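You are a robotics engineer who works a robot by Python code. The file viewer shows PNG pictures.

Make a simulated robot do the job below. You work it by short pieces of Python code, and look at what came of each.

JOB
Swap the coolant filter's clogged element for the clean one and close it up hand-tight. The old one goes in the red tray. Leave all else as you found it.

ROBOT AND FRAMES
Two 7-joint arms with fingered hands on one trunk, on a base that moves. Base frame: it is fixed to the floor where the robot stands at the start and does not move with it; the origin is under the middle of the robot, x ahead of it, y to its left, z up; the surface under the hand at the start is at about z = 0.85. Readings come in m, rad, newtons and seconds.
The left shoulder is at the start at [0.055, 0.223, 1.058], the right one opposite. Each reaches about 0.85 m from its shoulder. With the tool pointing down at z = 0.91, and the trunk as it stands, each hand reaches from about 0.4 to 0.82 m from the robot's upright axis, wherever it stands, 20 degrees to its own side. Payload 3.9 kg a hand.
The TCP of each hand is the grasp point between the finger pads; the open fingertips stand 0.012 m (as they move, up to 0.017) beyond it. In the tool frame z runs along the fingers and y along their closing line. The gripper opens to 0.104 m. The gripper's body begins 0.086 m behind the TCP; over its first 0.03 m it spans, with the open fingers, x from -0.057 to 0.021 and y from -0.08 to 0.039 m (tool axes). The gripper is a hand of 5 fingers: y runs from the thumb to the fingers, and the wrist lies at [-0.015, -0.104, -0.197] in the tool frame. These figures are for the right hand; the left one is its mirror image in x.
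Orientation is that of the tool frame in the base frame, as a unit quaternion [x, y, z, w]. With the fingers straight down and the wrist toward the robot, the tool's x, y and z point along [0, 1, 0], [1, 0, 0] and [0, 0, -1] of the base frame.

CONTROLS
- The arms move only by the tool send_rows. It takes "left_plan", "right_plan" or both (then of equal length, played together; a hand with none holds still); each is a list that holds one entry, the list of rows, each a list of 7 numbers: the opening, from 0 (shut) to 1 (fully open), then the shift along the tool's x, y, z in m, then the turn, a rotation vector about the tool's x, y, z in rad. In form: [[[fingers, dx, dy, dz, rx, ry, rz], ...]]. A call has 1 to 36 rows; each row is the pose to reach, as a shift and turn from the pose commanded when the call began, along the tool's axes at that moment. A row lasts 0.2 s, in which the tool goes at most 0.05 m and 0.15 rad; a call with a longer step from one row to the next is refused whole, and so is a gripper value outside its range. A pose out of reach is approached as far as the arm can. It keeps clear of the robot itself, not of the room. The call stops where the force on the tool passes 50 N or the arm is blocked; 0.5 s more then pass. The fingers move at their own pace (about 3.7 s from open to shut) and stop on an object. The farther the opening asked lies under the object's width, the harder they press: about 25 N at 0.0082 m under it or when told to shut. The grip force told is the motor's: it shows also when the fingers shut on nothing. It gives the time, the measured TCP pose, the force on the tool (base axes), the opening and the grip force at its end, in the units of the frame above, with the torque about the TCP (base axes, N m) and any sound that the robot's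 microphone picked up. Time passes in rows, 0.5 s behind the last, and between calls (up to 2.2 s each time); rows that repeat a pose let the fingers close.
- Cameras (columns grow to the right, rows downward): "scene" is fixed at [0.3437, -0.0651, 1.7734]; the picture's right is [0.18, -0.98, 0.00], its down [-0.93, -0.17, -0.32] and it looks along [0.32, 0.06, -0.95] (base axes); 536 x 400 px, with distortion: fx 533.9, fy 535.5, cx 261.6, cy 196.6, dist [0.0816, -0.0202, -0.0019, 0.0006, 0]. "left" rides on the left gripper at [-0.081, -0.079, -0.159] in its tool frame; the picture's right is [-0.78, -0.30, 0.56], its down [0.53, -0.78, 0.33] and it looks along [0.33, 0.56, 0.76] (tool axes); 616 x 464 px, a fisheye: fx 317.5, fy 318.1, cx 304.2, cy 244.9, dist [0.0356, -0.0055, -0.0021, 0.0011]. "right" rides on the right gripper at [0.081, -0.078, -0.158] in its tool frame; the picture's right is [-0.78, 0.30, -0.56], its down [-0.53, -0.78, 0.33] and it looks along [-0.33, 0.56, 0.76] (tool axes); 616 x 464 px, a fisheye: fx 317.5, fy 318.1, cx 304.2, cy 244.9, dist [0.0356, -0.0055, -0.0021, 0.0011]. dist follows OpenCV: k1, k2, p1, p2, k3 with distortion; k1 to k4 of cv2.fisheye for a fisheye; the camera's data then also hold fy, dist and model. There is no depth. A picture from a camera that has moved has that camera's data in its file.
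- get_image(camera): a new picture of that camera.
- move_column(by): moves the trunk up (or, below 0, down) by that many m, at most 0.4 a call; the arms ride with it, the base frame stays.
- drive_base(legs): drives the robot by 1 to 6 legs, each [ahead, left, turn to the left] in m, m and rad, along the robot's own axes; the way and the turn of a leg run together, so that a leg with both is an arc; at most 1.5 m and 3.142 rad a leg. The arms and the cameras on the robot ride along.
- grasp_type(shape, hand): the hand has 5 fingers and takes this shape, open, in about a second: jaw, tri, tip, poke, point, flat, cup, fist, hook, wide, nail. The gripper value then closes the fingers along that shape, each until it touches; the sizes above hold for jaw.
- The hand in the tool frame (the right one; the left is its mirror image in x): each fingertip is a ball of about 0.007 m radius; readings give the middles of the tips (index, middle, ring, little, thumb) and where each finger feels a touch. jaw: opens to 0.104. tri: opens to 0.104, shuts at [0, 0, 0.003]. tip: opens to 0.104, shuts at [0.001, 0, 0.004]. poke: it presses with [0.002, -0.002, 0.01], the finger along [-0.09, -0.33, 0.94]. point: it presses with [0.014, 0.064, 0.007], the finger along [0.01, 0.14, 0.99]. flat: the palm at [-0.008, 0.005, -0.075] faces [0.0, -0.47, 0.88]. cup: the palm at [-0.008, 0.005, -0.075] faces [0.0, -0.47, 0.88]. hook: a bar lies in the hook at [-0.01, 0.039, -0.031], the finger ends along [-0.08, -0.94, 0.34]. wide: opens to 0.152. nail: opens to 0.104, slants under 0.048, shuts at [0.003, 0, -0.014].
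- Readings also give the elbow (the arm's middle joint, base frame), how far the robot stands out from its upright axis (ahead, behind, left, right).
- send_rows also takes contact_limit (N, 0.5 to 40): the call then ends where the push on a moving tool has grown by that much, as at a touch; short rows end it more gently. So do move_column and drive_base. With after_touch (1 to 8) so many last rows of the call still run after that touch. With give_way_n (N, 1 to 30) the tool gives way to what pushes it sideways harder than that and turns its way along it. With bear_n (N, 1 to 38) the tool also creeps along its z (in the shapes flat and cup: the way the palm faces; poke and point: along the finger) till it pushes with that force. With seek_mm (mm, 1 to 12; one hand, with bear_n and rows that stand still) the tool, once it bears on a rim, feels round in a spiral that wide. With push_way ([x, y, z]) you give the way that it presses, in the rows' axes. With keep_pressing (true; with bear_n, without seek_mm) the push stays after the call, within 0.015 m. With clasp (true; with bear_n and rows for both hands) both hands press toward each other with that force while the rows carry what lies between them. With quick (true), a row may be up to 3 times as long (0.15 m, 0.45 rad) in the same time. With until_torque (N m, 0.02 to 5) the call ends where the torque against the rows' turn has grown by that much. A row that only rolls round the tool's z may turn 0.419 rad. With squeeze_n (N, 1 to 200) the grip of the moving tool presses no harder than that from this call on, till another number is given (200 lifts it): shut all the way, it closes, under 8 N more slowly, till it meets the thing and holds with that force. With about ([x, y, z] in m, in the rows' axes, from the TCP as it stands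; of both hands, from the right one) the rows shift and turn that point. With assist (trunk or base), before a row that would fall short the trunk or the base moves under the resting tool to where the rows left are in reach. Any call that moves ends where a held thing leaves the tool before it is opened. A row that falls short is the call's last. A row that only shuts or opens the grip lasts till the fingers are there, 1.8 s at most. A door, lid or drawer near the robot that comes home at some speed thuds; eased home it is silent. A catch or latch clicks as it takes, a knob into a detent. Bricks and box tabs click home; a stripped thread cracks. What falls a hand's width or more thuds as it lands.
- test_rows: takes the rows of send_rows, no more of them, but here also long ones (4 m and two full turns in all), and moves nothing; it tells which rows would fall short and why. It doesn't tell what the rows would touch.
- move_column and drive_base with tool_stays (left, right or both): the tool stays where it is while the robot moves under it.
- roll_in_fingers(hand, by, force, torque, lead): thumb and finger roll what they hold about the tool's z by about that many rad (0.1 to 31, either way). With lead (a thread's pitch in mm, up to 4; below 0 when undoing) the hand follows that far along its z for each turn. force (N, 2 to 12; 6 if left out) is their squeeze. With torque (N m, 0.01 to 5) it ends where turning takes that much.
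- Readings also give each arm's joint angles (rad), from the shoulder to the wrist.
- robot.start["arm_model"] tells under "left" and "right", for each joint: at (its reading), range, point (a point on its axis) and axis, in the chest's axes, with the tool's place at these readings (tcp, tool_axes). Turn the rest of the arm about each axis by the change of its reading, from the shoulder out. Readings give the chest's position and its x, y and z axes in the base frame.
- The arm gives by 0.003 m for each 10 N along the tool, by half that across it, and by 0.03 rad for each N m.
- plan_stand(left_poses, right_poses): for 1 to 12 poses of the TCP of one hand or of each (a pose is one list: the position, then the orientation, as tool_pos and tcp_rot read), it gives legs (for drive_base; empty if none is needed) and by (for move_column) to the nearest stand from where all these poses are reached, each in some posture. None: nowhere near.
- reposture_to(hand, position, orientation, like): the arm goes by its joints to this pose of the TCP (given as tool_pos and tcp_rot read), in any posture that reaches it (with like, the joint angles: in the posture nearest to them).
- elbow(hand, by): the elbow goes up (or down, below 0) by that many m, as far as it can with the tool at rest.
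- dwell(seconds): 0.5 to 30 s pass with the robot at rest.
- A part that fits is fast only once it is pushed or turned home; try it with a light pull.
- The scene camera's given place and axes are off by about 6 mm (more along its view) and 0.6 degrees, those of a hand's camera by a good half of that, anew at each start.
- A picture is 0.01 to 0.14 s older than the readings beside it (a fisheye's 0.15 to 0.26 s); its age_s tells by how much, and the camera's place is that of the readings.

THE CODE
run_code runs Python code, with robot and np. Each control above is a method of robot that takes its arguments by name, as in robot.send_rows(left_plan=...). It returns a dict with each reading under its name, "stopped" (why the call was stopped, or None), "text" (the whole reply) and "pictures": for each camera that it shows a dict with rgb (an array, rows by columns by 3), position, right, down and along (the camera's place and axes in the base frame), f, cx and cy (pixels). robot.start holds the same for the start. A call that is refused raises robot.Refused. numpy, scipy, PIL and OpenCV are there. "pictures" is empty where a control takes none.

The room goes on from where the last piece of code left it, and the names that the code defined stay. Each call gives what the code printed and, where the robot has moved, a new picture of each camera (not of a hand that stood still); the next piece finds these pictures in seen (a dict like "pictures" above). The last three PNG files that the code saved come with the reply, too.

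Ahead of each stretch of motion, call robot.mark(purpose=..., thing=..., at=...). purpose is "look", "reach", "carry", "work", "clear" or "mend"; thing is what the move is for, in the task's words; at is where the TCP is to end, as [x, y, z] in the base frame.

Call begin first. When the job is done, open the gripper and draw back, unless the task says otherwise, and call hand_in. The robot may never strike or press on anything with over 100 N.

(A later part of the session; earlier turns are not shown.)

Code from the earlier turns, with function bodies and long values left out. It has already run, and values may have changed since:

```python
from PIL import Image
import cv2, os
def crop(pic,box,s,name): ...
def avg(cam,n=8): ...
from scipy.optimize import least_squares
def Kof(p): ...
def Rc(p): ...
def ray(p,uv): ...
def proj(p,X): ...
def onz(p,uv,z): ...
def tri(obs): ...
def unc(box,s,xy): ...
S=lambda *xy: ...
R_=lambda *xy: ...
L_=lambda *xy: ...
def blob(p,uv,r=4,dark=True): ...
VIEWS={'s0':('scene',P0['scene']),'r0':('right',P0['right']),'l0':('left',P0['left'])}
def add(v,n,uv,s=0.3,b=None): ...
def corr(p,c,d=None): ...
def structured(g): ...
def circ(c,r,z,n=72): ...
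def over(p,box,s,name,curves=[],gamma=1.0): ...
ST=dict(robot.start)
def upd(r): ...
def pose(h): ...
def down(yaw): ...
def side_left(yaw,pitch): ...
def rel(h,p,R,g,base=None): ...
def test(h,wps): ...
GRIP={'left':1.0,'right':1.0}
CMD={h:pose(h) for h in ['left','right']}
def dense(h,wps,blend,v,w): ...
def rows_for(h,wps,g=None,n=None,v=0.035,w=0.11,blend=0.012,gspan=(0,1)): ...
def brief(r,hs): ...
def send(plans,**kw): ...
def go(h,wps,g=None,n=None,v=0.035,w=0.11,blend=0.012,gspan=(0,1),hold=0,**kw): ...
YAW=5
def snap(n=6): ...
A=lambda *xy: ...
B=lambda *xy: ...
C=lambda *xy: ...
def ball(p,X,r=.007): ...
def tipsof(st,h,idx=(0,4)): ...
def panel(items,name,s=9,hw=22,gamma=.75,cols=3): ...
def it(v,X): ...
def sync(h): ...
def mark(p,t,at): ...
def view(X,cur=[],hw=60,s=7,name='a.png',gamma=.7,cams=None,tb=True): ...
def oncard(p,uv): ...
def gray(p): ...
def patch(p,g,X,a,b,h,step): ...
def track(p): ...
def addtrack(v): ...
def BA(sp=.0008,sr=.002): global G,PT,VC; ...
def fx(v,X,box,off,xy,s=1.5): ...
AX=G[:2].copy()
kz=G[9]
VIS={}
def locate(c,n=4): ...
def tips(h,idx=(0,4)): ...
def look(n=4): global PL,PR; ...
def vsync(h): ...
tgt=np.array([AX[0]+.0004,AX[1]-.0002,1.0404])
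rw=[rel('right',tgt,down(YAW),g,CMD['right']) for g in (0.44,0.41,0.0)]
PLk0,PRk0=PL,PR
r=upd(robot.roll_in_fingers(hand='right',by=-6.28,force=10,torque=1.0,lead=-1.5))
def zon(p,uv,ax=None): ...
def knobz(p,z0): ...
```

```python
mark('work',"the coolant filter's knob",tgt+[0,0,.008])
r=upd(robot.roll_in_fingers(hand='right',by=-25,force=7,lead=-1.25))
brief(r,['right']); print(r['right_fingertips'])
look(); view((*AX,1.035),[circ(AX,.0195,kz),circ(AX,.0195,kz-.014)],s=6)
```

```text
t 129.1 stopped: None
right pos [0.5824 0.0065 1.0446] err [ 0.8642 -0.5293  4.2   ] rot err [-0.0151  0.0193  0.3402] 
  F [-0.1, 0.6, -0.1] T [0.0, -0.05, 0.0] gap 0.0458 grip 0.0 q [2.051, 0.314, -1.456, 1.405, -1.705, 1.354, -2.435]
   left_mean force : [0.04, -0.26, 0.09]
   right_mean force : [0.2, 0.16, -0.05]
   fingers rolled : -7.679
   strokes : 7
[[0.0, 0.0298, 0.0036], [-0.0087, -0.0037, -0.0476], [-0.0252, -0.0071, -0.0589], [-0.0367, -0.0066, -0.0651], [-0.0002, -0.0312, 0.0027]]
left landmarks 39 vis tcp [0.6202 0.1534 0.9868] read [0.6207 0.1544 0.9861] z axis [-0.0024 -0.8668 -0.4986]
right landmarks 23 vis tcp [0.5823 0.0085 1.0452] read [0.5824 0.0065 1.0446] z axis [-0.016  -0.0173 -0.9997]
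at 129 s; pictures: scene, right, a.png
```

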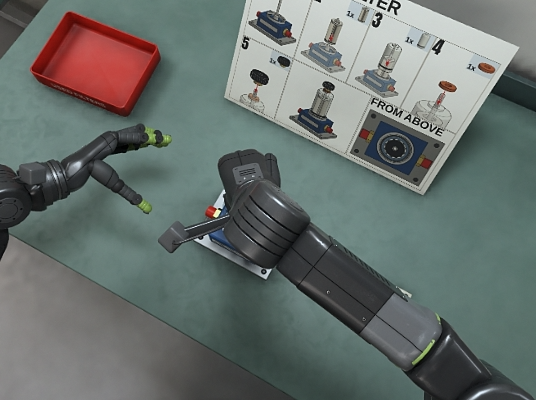

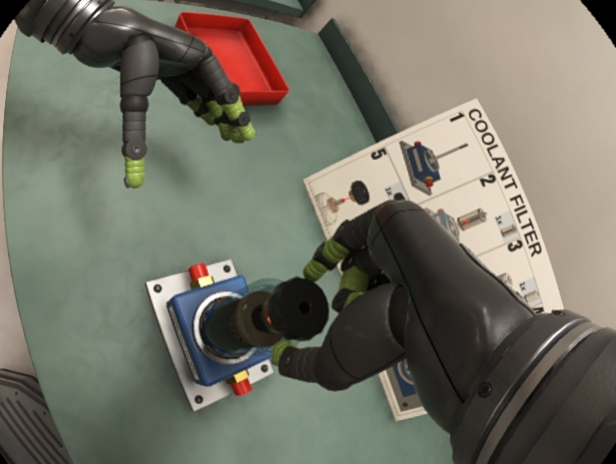

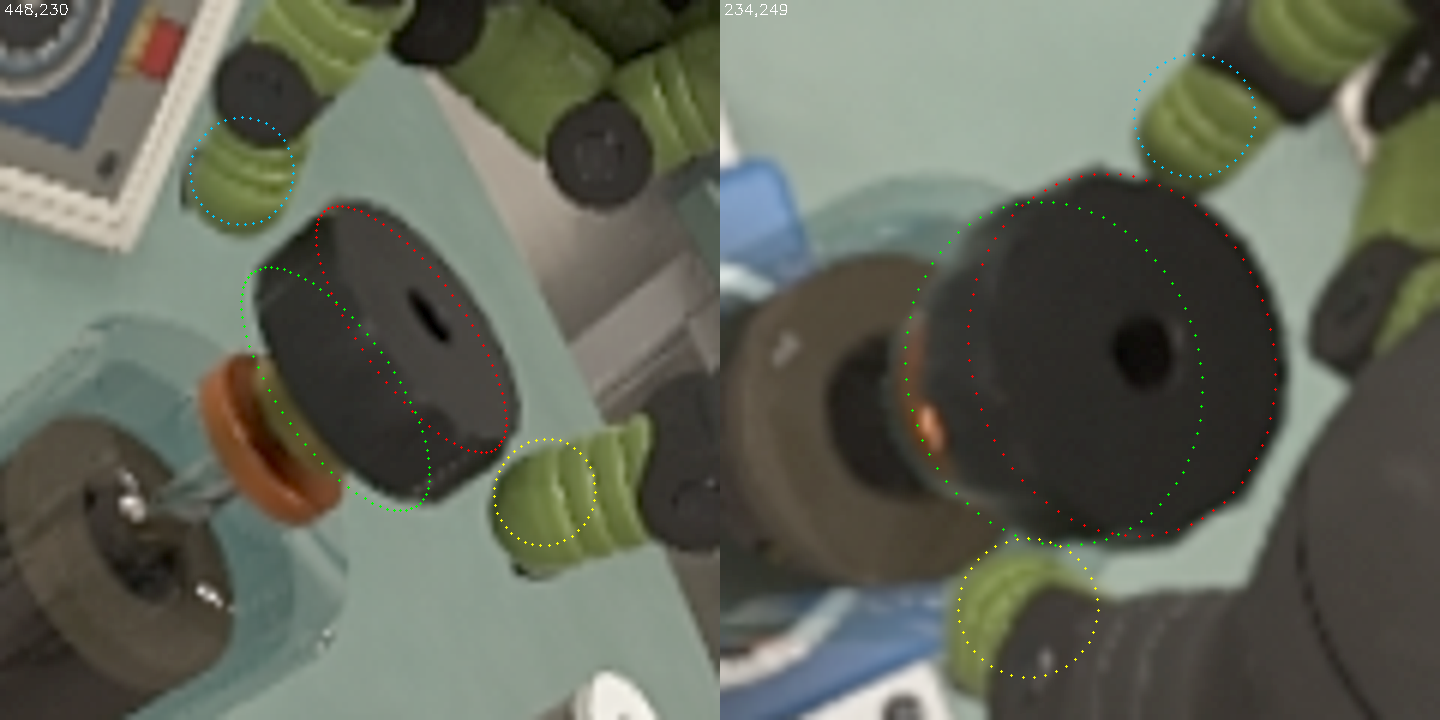

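```python
print(r['text'][-500:]); z,_=knobz(PL,kz+.0025); print('knob z',z)
TURN=6.283+7.679
CMD['right']=((VIS['right'][0]+pose('right')[0])/2,VIS['right'][1])
t2=np.array([AX[0],AX[1],z-.004])
mark('work',"the coolant filter's knob",t2+[0,0,.003])
r=go('right',[(t2,down(0))],g=ST['right_finger_gap']/.104,n=5,gspan=(-1,0))
r=upd(robot.roll_in_fingers(hand='right',by=-25,force=7,lead=-1.25))
brief(r,['right']); print(r['right_fingertips'])
look(); view((*AX,1.035),[circ(AX,.0195,kz),circ(AX,.0195,kz-.014)],s=6)
```

```text
, -0.0476], [-0.0252, -0.0071, -0.0589], [-0.0367, -0.0066, -0.0651], [-0.0002, -0.0312, 0.0027]]
right_joint angles: [2.051, 0.314, -1.456, 1.405, -1.705, 1.354, -2.435]
right_elbow: [0.354, -0.3048, 1.1629]
trunk travel left (down, up): [-0.183, 0.209]
robot x, y, heading: [-0.0022, 0.003, 0.003]
stands out: [0.696, 0.42, 0.504, 0.373]
chest position: [0.0176, 0.0016, 1.0642]
chest axes: [[0.9875, -0.0002, -0.1578], [0.0, 1.0, -0.001], [0.1578, 0.001, 0.9875]]
fingers rolled: -7.679
strokes: 7
knob z 1.0464783119356602
t 130.5 stopped: None
right pos [0.5807 0.0073 1.0421] err [-0.4358  0.0707 -0.3783] rot err [ 0.  0. -0.] 
  F [0.0, 0.2, -0.5] T [-0.03, -0.01, 0.02] gap 0.0448 grip 0.0 q [2.114, 0.241, -1.536, 1.421, -1.819, 1.504, -1.957]
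   right joints allow a turn about the tool's z of : [1.222, -0.873]
t 196.9 stopped: None
right pos [0.5811 0.0071 1.0426] err [-0.0358 -0.1293  0.1217] rot err [-0.0057  0.      0.5191] 
  F [-0.9, 0.4, -1.6] T [0.03, 0.0, 0.04] gap 0.0473 grip 0.1 q [2.035, 0.339, -1.44, 1.421, -1.684, 1.307, -2.527]
   left_mean force : [0.16, -0.09, 0.16]
   right_mean force : [0.19, 0.54, -0.25]
   fingers rolled : -7.854
   strokes : 8
[[0.0, 0.0327, 0.005], [-0.0083, -0.0038, -0.0479], [-0.0254, -0.0066, -0.0561], [-0.0365, -0.0076, -0.0635], [0.0002, -0.0319, 0.0018]]
left landmarks 39 vis tcp [0.6202 0.1534 0.9867] read [0.6207 0.1544 0.986 ] z axis [-0.0024 -0.8668 -0.4987]
right landmarks 20 vis tcp [0.5827 0.0079 1.0426] read [0.5811 0.0071 1.0426] z axis [ 0.0024 -0.0059 -1.    ]
at 197 s; pictures: scene, right, a.png
```

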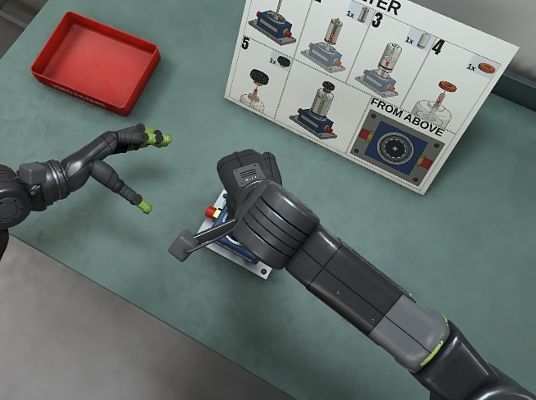

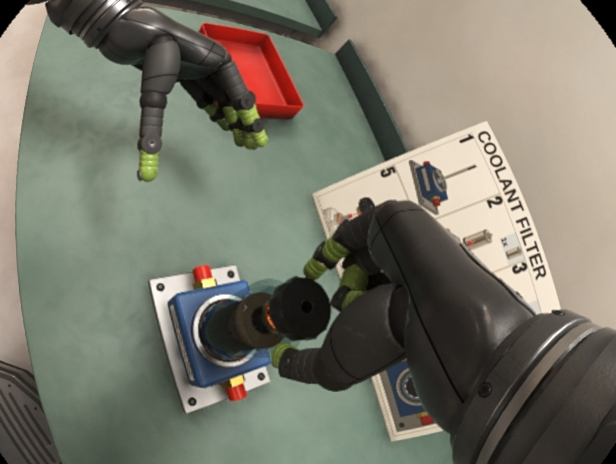

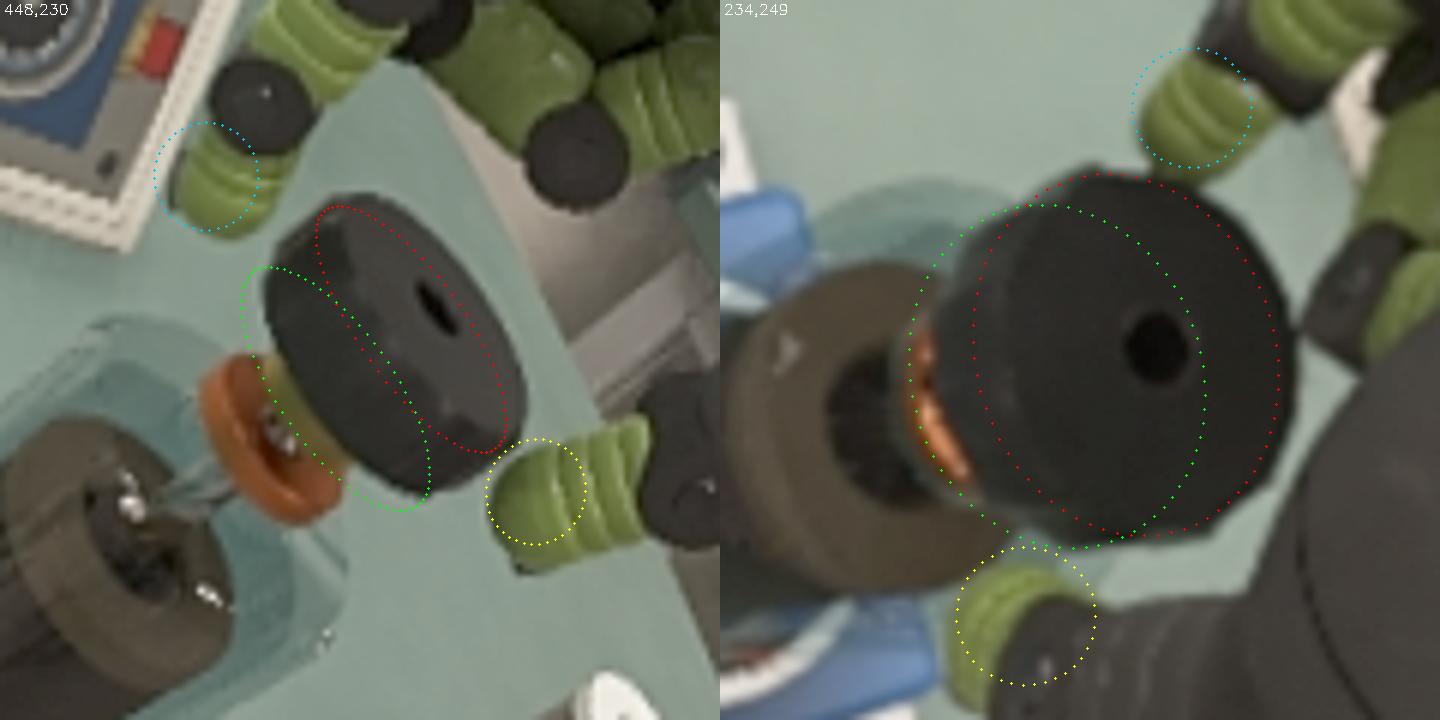

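```python
TURN+=7.854
z,_=knobz(PL,kz+TURN/6.283*.00125); print('knob z',z)
mark('work',"the coolant filter's knob",(*AX,z-.002))
r=upd(robot.roll_in_fingers(hand='right',by=-25,force=8,lead=-1.3))
brief(r,['right']); print(r['right_fingertips']); TURN-=r['fingers rolled']
look(); print(TURN,knobz(PL,kz+TURN/6.283*.00125)); view((*AX,1.035),[circ(AX,.0195,kz),circ(AX,.0195,kz-.014)],s=6)
```

```text
knob z 1.0480556795126679
t 242.1 stopped: it has come off its thread and is still held
right pos [0.5814 0.0065 1.0482] err [ 0.2642 -0.7293  5.7217] rot err [0.0014 0.0043 0.5191] 
  F [-0.1, -0.1, -0.4] T [0.02, 0.04, -0.01] gap 0.0356 grip 7.9 q [2.042, 0.337, -1.436, 1.403, -1.667, 1.312, -2.539]
   right_touch : [[0.0002, 0.0198, 0.0037], None, None, None, [0.0, -0.0197, 0.0032]]
   fingers rolled : -5.236
   strokes : 5
[[0.0, 0.0256, 0.0036], [-0.0082, -0.0018, -0.059], [-0.0243, -0.005, -0.0669], [-0.0365, -0.0051, -0.0714], [0.0, -0.0261, 0.0027]]
left landmarks 39 vis tcp [0.6202 0.1535 0.9866] read [0.6207 0.1544 0.9861] z axis [-0.0026 -0.8669 -0.4984]
right landmarks 20 vis tcp [0.5822 0.0084 1.0471] read [0.5814 0.0065 1.0482] z axis [-0.0056  0.0013 -1.    ]
27.052 (np.float64(1.0543760981355534), array([0.0817, 0.0993]))
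at 242 s; pictures: scene, right, a.png
```

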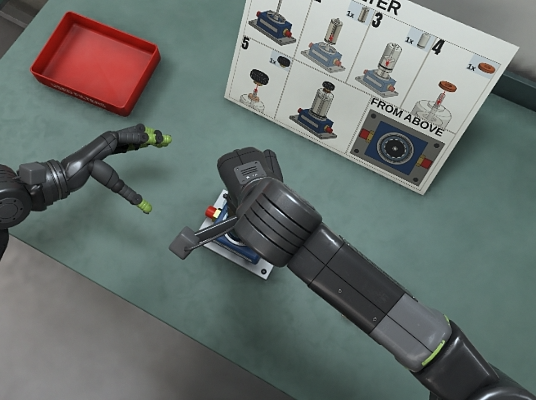

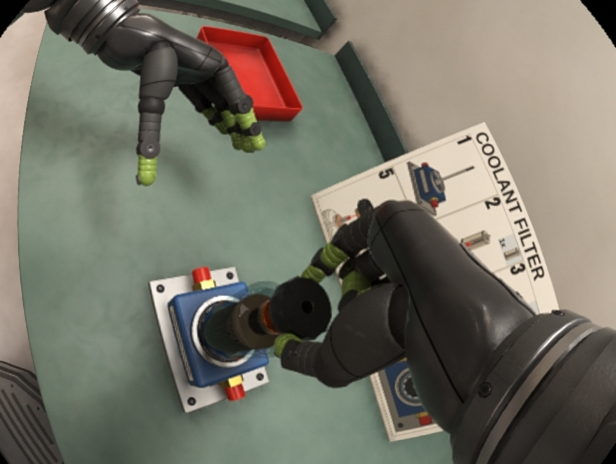

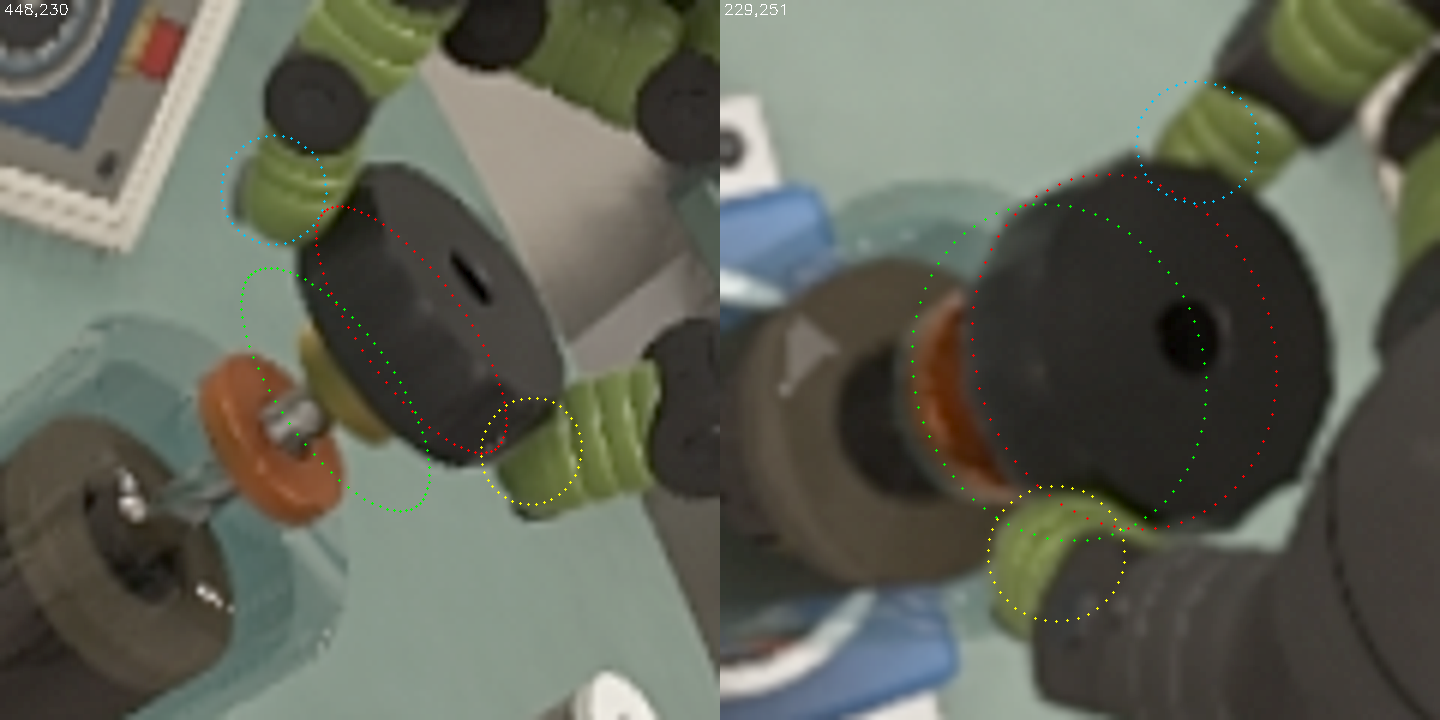

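```python
def msync(h): CMD[h]=((VIS[h][0]+pose(h)[0])/2,VIS[h][1])
msync('right'); GRIP['right']=0.0
PRknob_held=PR
KP=np.array([.505,-.115]); p0,R0=CMD['right']
wps=[((p0[0],p0[1],1.082),R0),((.535,-.07,1.075),down(15)),((*KP,.98),down(5)),((*KP,.879),down(5))]
print(test('right',wps))
rw=rows_for('right',wps,n=19,blend=.008)
print(np.array(rw)[:7])
mark('carry',"the coolant filter's knob",(*KP,.868))
r=send({'right':rw},squeeze_n=8)
look(); view((*KP,.875),[circ(VIS['right'][0],.0195,VIS['right'][0][2]+.0068),circ(VIS['right'][0],.01,VIS['right'][0][2]-.0172),circ(KP,.01,.851)],s=6)
view((*AX,1.02),[circ(AX,.012,1.0195),circ(AX,.012,1.015),circ(AX,.004,1.037)],hw=35,s=11,name='b.png')
```

```text
every row is in reach
right fingertips at the last pose, as now bent (base frame): [[0.531, -0.113, 0.875], [0.505, -0.123, 0.938], [0.503, -0.14, 0.945], [0.504, -0.152, 0.95], [0.48, -0.117, 0.876]]
[[ 0.      0.     -0.     -0.0025  0.     -0.      0.    ]
 [ 0.      0.     -0.     -0.0099  0.     -0.      0.    ]
 [ 0.     -0.     -0.0002 -0.0221  0.     -0.      0.    ]
 [ 0.     -0.003  -0.0058 -0.0327 -0.0003 -0.0002  0.0153]
 [ 0.     -0.0131 -0.0241 -0.0322 -0.0014 -0.001   0.0789]
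 [ 0.     -0.0245 -0.0446 -0.0303 -0.0026 -0.0019  0.1465]
 [ 0.     -0.0358 -0.0651 -0.0284 -0.0038 -0.0027  0.2141]]
t 246.7 stopped: None
right pos [ 0.5054 -0.115   0.8794] err [ 0.4 -0.   0.4] rot err [-0.0012 -0.0043 -0.001 ] 
  F [-0.5, 0.1, -0.2] T [0.02, -0.03, -0.03] gap 0.0356 grip 8.3 q [1.861, 0.738, -1.665, 2.079, -2.121, 1.337, -1.801]
   right_touch : [[-0.0001, 0.02, 0.0038], None, None, None, [-0.001, -0.02, 0.0031]]
   right joints allow a turn about the tool's z of : [5.411, -0.698]
left landmarks 37 vis tcp [0.6189 0.1534 0.9874] read [0.6192 0.154  0.9864] z axis [-0.0005 -0.8668 -0.4986]
right landmarks 17 vis tcp [ 0.5052 -0.1164  0.8802] read [ 0.5054 -0.115   0.8794] z axis [ 0.0049 -0.0023 -1.    ]
at 247 s; pictures: scene, right, a.png, b.png
```

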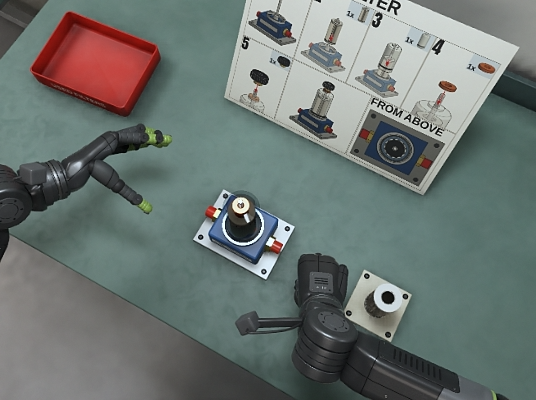

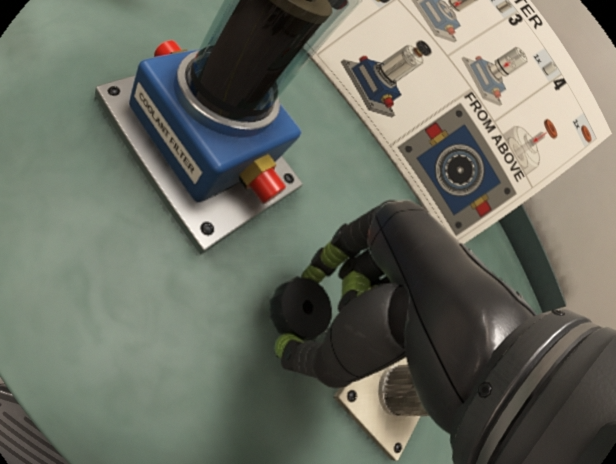

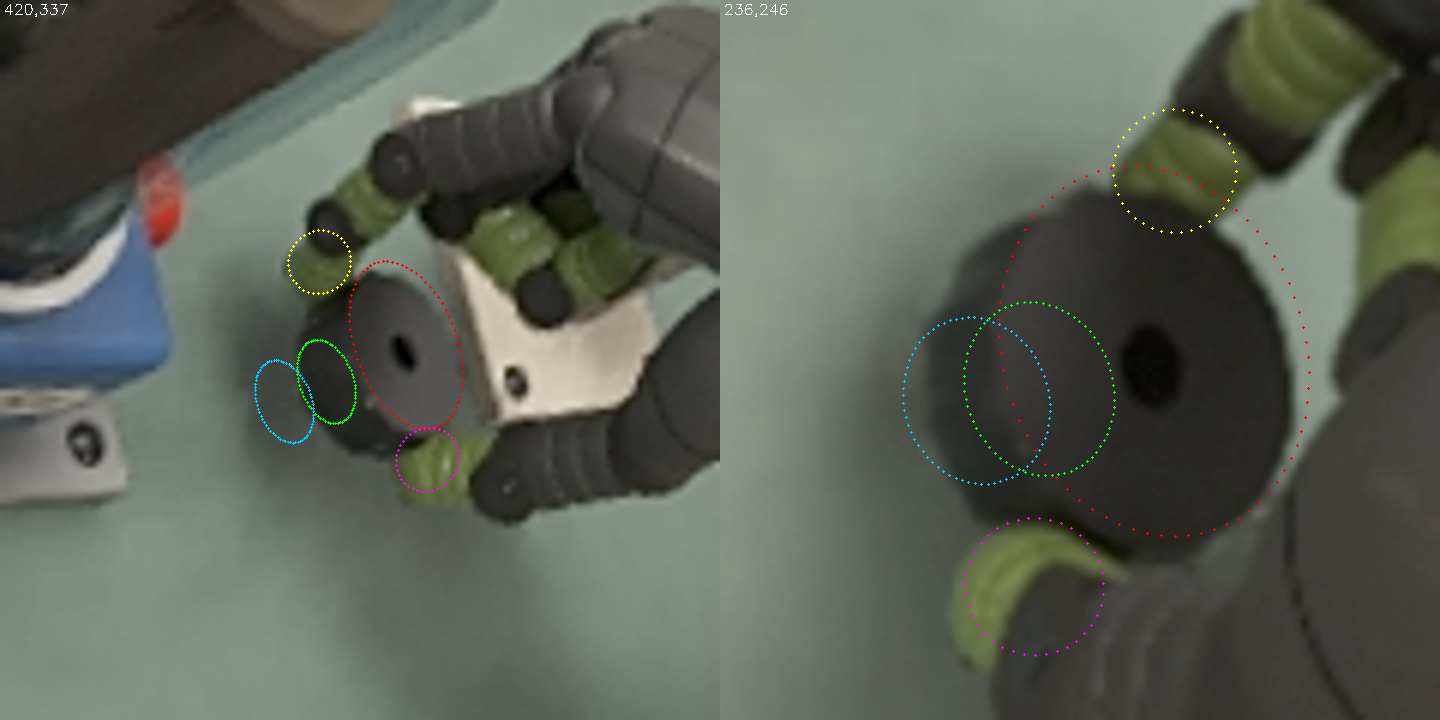

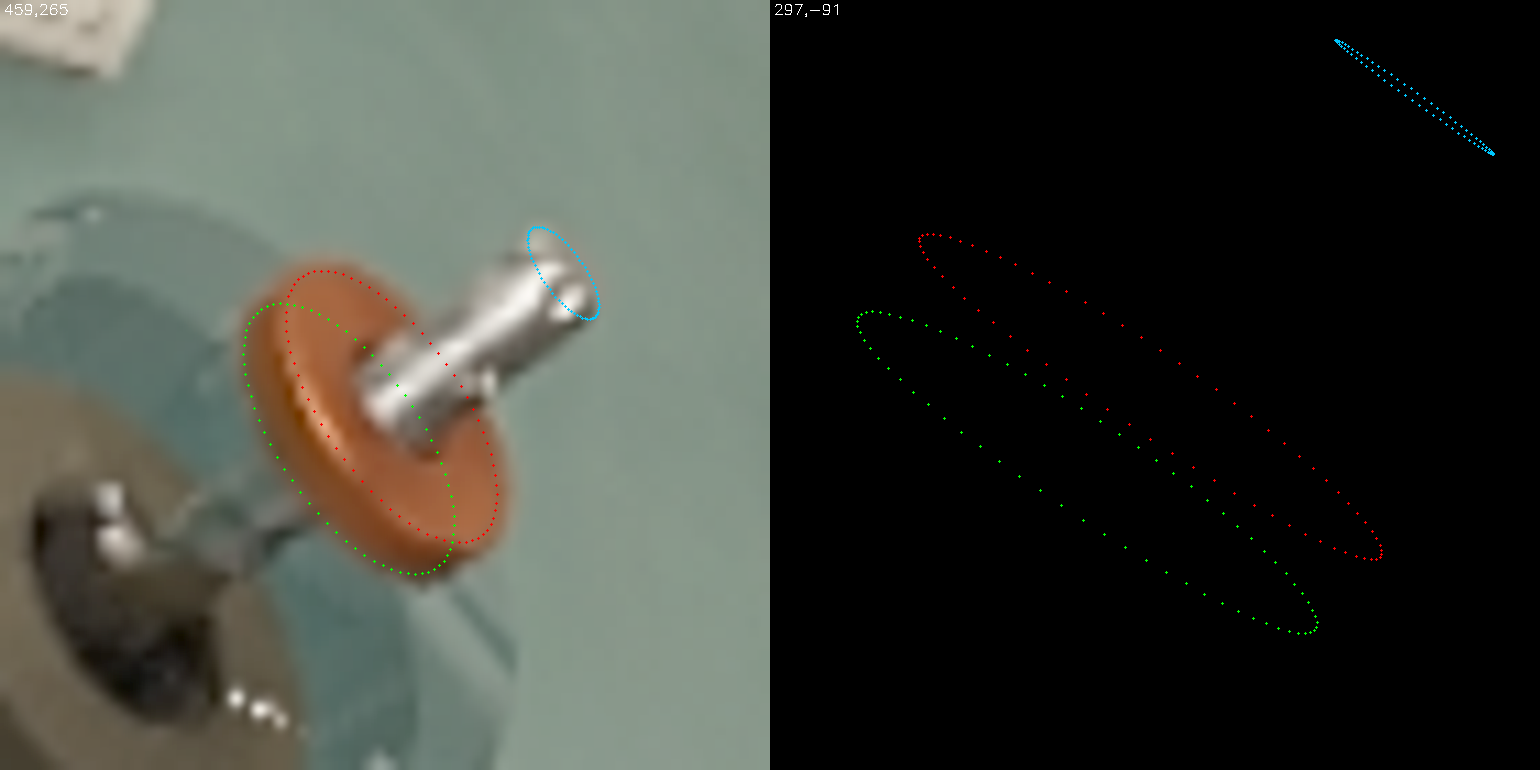

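```python
def side(ps,box,s,name,gamma=.5):
    ims=[]
    for p in ps:
        over(p,box,s,'t.png',[],gamma); ims.append(np.array(Image.open('t.png')))
    os.remove('t.png'); Image.fromarray(np.hstack(ims)).save(name)
side([PRknob_held,PR],(260,265,345,360),8,'a.png')
over(PL,(455,365,520,430),12,'b.png',[],.5)
PS=corr(avg('scene',6),'scene')
over(PS,(215,180,270,235),16,'c.png',[circ(AX,.0125,1.0195),circ(AX,.004,1.037)],.9)
VIEWS['r3']=('right',PR['raw']); VC['r3']=PR; addtrack('r3')
VIEWS['l3']=('left',PL['raw']); VC['l3']=PL; addtrack('l3')
```

```text
r3 17
l3 37
at 247 s; pictures: a.png, b.png, c.png
```

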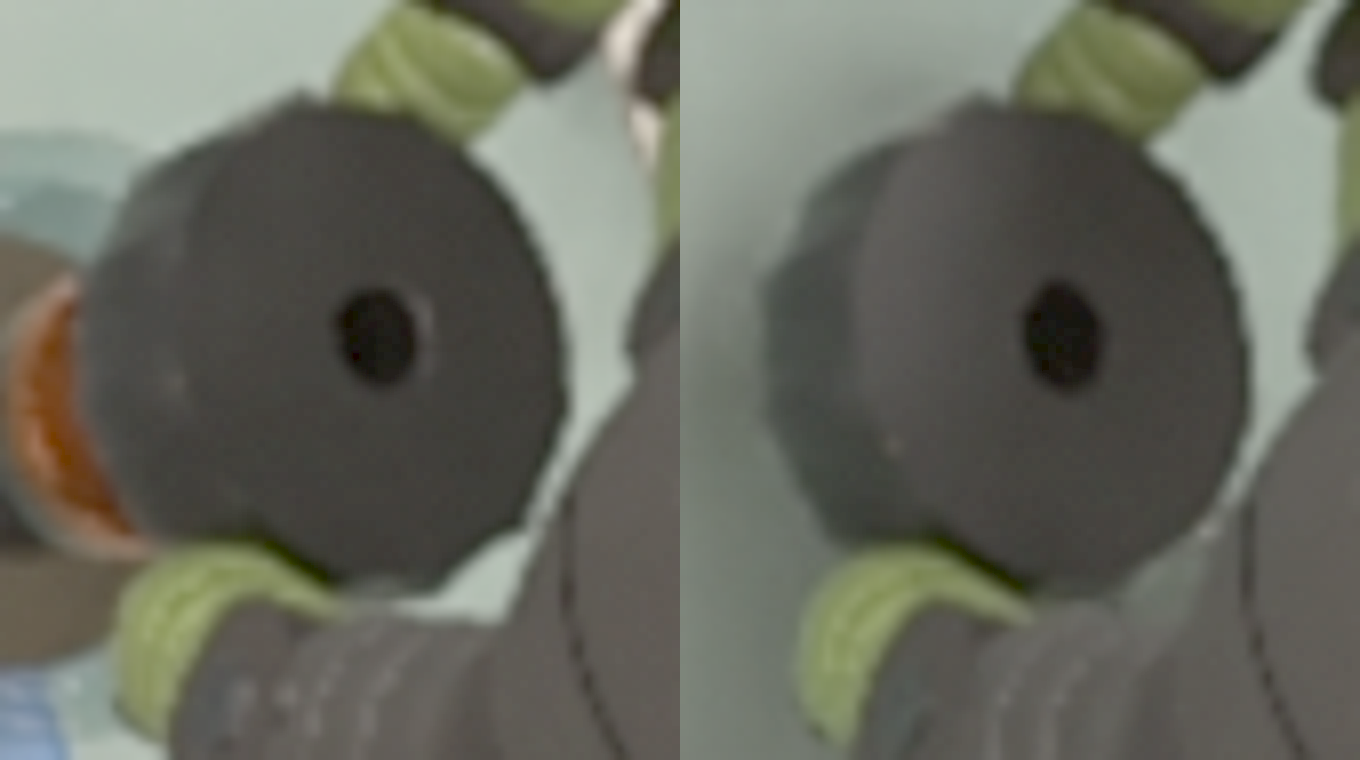

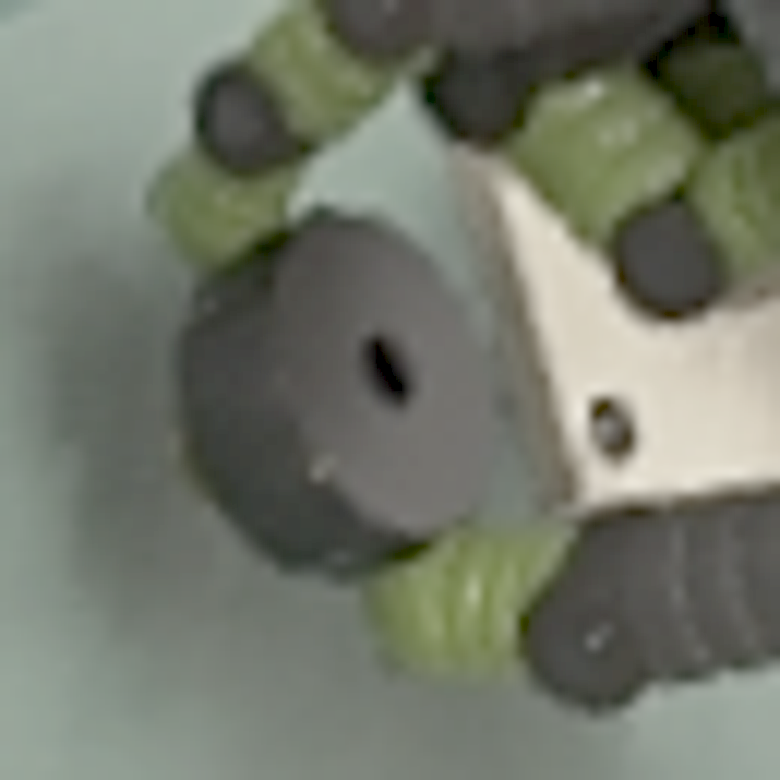

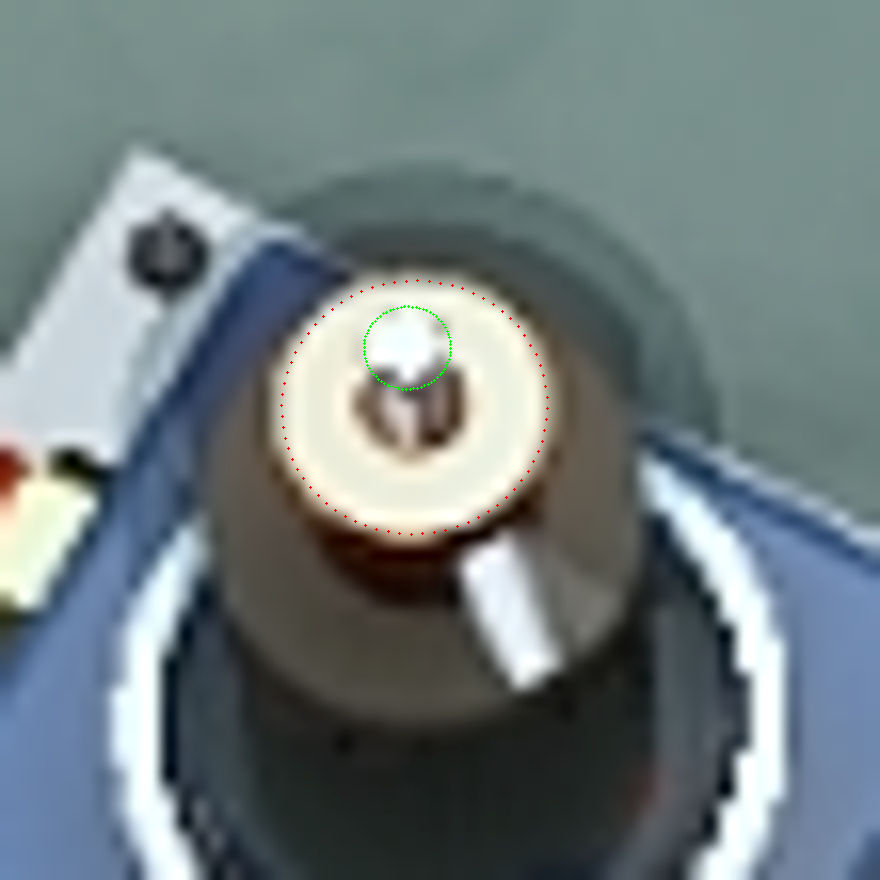

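```python
mark('carry',"the coolant filter's knob",(*KP,.868))
r=go('right',[((*KP,.863),down(5))],n=8,contact_limit=2.5)
look(); view((*KP,.875),[circ(VIS['right'][0],.0195,VIS['right'][0][2]+.0068)],s=6,gamma=.55)
```

```text
t 248.7 stopped: stopped in row 8 (right hand): the force on the tool changed by as much as was asked; the commanded pose now lies on the row's line, as far along as the tool got
right pos [ 0.5071 -0.1162  0.8675] err [0. 0. 0.] rot err [0. 0. 0.] 
  F [-0.2, 0.0, 0.8] T [-0.04, -0.01, 0.04] gap 0.0356 grip 8.3 q [1.838, 0.737, -1.676, 2.075, -2.15, 1.325, -1.792]
   right_touch : [[-0.0003, 0.0198, 0.0034], None, None, None, [-0.0001, -0.0205, 0.0033]]
   right joints allow a turn about the tool's z of : [5.411, -0.698]
   stopped in row 8 (right hand) : the force on the tool changed by as much as was asked; the commanded pose now lies on the row's line, as far along as the tool got
left landmarks 36 vis tcp [0.6189 0.1534 0.9873] read [0.6192 0.1539 0.9863] z axis [-0.0006 -0.8667 -0.4988]
right landmarks 18 vis tcp [ 0.5085 -0.1149  0.8679] read [ 0.5071 -0.1162  0.8675] z axis [ 0.0057  0.0003 -1.    ]
at 249 s; pictures: scene, right, a.png
```

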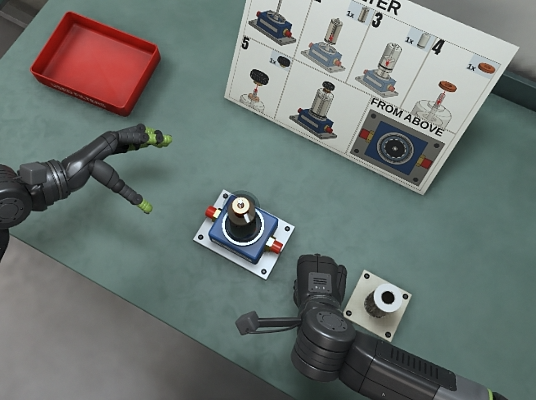

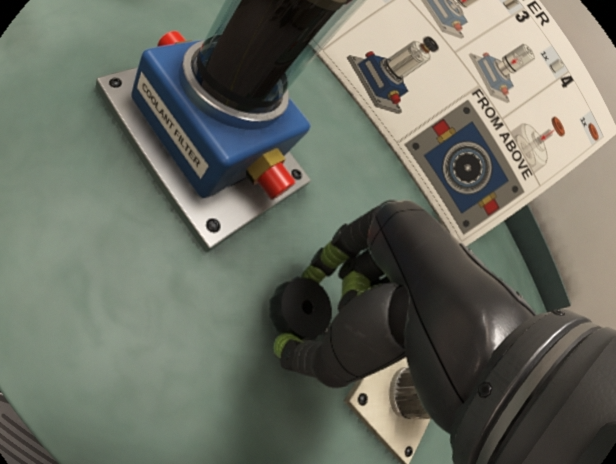

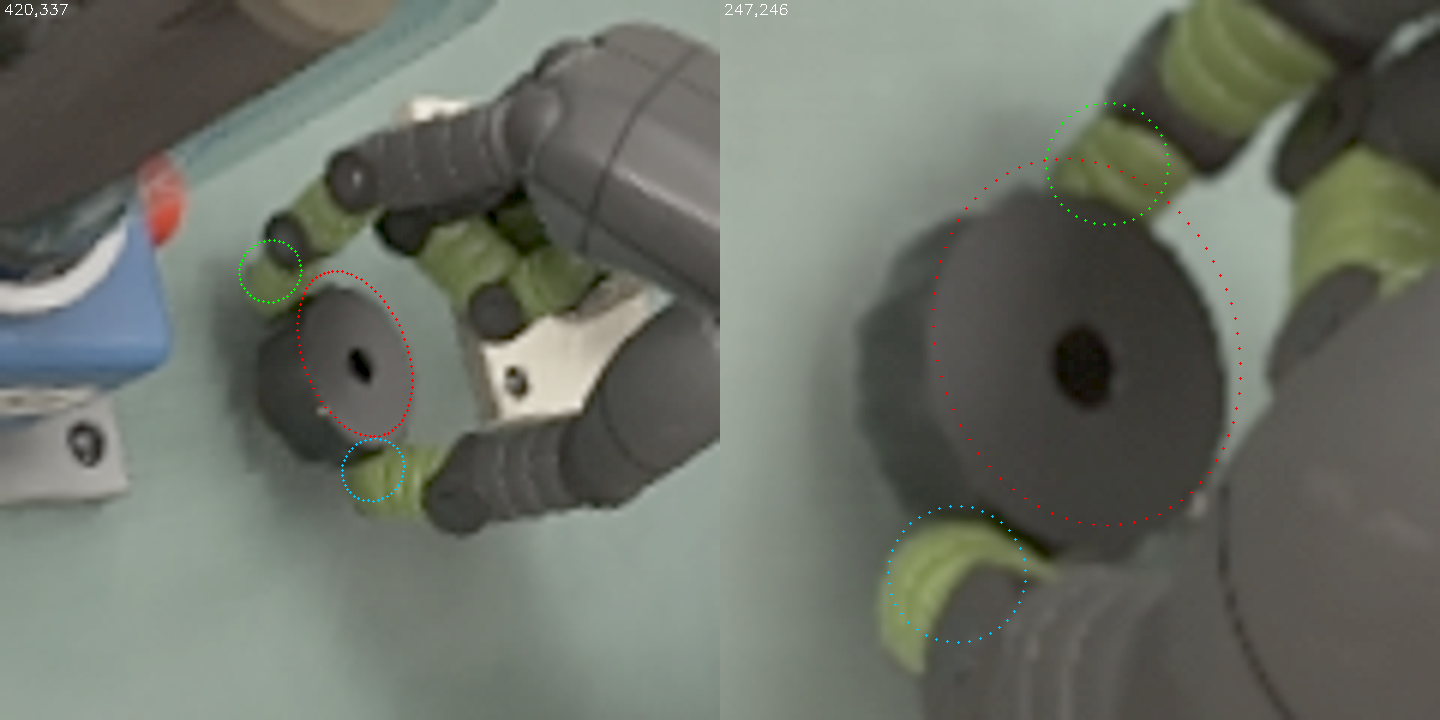

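```python
p0,R0=CMD['right']; KNOB_TCP=p0.copy()
mark('clear',"the coolant filter's knob",p0+[0,0,.04])
r=send({'right':[[.5,0,0,0,0,0,0]]})
mark('reach',"the coolant filter's bowl",(*AX,.995))
r=go('right',[((p0[0],p0[1],.96),down(5)),((.54,-.06,1.062),down(5)),((AX[0],AX[1]+.002,1.062),down(5))],g=.9,n=13,gspan=(.1,1))
r=upd(robot.grasp_type(shape='tri',hand='right')); GRIP['right']=1.0; brief(r,['right']); print(r['right_fingertips'])
look(); view((*AX,1.02),[circ(AX,.013,1.0195),circ(AX,.004,1.037),circ(AX,.029,1.005)],s=6,gamma=.7)
over(PL,(440,365,520,430),10,'b.png',[],.6)
```

```text
t 250.2 stopped: None
right pos [ 0.507  -0.1162  0.8673] err [-0.1  0.  -0.2] rot err [-0.0015  0.0014 -0.    ] 
  F [-0.2, -0.6, 0.4] T [0.0, 0.0, -0.01] gap 0.0517 grip 0.0 q [1.838, 0.737, -1.676, 2.075, -2.15, 1.325, -1.791]
   left_mean force : [-0.11, -0.04, -0.19]
   right_mean force : [-0.14, -0.09, 0.28]
   right joints allow a turn about the tool's z of : [5.411, -0.698]
t 253.6 stopped: None
right pos [0.5787 0.009  1.0639] err [-2.4358 -0.2293  1.9   ] rot err [-0.0044  0.0041 -0.0038] 
  F [0.2, -0.2, 0.0] T [-0.02, -0.04, -0.02] gap 0.094 grip 0.1 q [2.131, 0.239, -1.496, 1.381, -1.782, 1.497, -2.075]
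   right joints allow a turn about the tool's z of : [1.222, -0.698]
t 254.5 stopped: None
right pos [0.5787 0.0088 1.0639] err [-2.4358 -0.4293  1.9   ] rot err [-0.0029  0.0027 -0.0038] 
  F [-0.3, 0.3, 0.1] T [-0.03, 0.0, 0.0] gap 0.0989 grip 0.1 q [2.131, 0.239, -1.496, 1.382, -1.782, 1.497, -2.075]
[[0.008, 0.0579, 0.0031], [-0.0084, 0.0533, 0.0039], [-0.025, -0.0075, -0.057], [-0.0364, -0.0079, -0.0623], [-0.0005, -0.0591, 0.0018]]
left landmarks 39 vis tcp [0.621  0.1526 0.9884] read [0.6202 0.1533 0.9871] z axis [ 0.0002 -0.8669 -0.4984]
right landmarks 26 vis tcp [0.5801 0.0096 1.0644] read [0.5787 0.0088 1.0639] z axis [-0.0013 -0.0017 -1.    ]
at 255 s; pictures: scene, right, a.png, b.png
```

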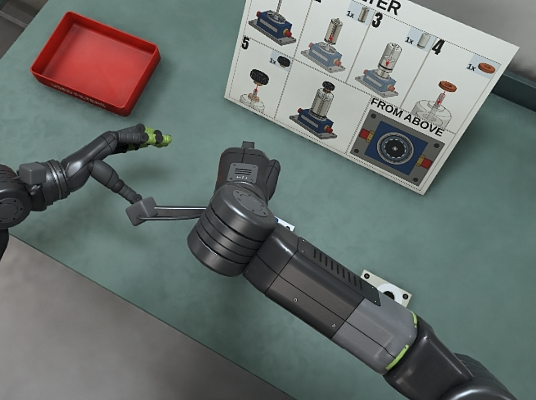

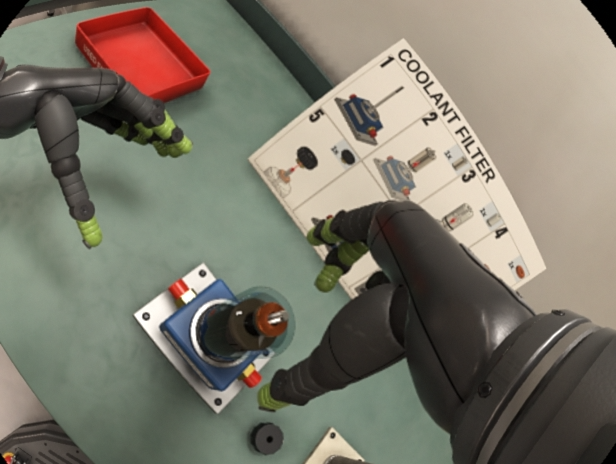

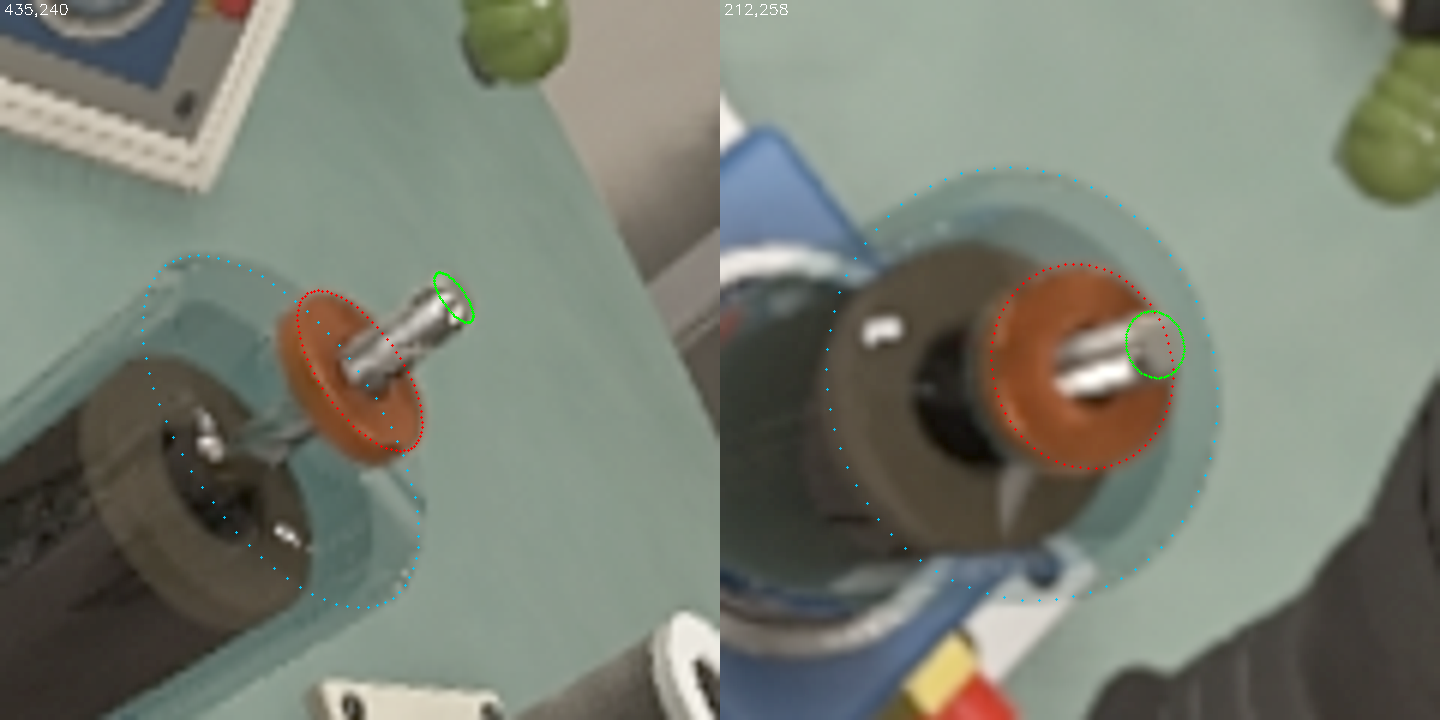

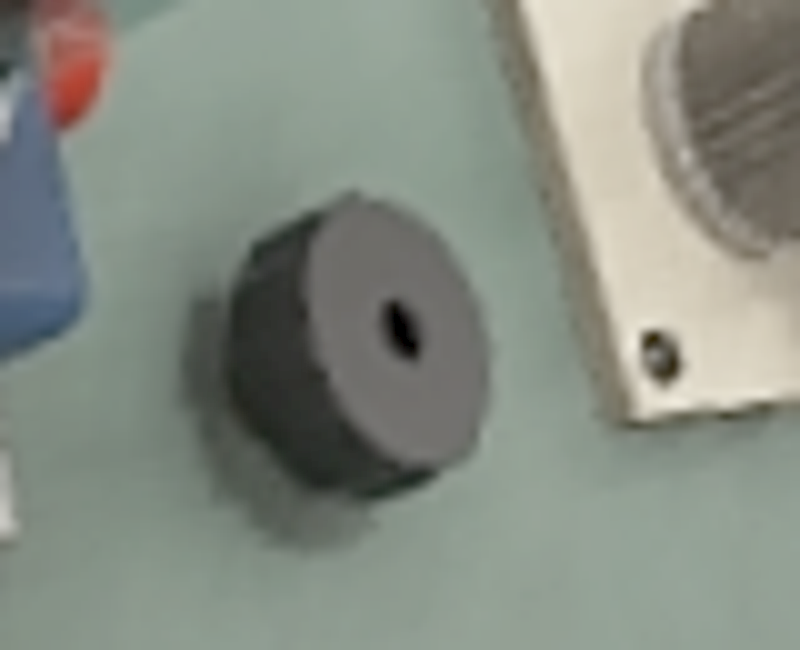

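```python
PLrod,PRrod=PL,PR
KN=tri([(PL,unc((440,365),10,(400,329))),(PR,blob(PR,(269.5,438.5),3))]); print('knob on bench',KN)
mark('reach',"the coolant filter's bowl",(*AX,.997))
r=go('right',[((.5808,.0066,.996),down(5))],g=.70,n=7); print(r['right_fingertips'])
look(); view((*AX,1.01),[circ(AX,.013,1.0195),circ(AX,.004,1.037),circ(AX,.029,1.005)],hw=75,s=5,gamma=.7)
print(tips('right',(0,1,4)))
```

```text
knob on bench (array([ 0.5052, -0.1155,  0.8734]), [[0.0, 0.2], [0.1, -0.1]])
t 256.4 stopped: None
right pos [0.5776 0.0084 0.9966] err [-3.2  1.8  0.6] rot err [-0.0029  0.0027 -0.0038] 
  F [0.1, 0.0, 0.0] T [-0.02, 0.04, 0.03] gap 0.0768 grip 3.1 q [2.035, 0.281, -1.557, 1.51, -1.873, 1.426, -1.97]
   right joints allow a turn about the tool's z of : [1.571, -0.698]
[[0.0091, 0.0464, 0.0045], [-0.0091, 0.0438, 0.0046], [-0.0248, -0.0083, -0.0558], [-0.0364, -0.0079, -0.0623], [-0.0004, -0.0446, 0.0028]]
left landmarks 37 vis tcp [0.6209 0.1527 0.9883] read [0.6201 0.1533 0.9871] z axis [ 0.0004 -0.867  -0.4982]
right landmarks 31 vis tcp [0.5784 0.0094 0.9962] read [0.5776 0.0084 0.9966] z axis [-0.003  -0.0026 -1.    ]
[[0.6238 0.0224 0.9915]
 [0.6227 0.004  0.9914]
 [0.5339 0.0053 0.9935]]
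at 256 s; pictures: scene, right, a.png
```

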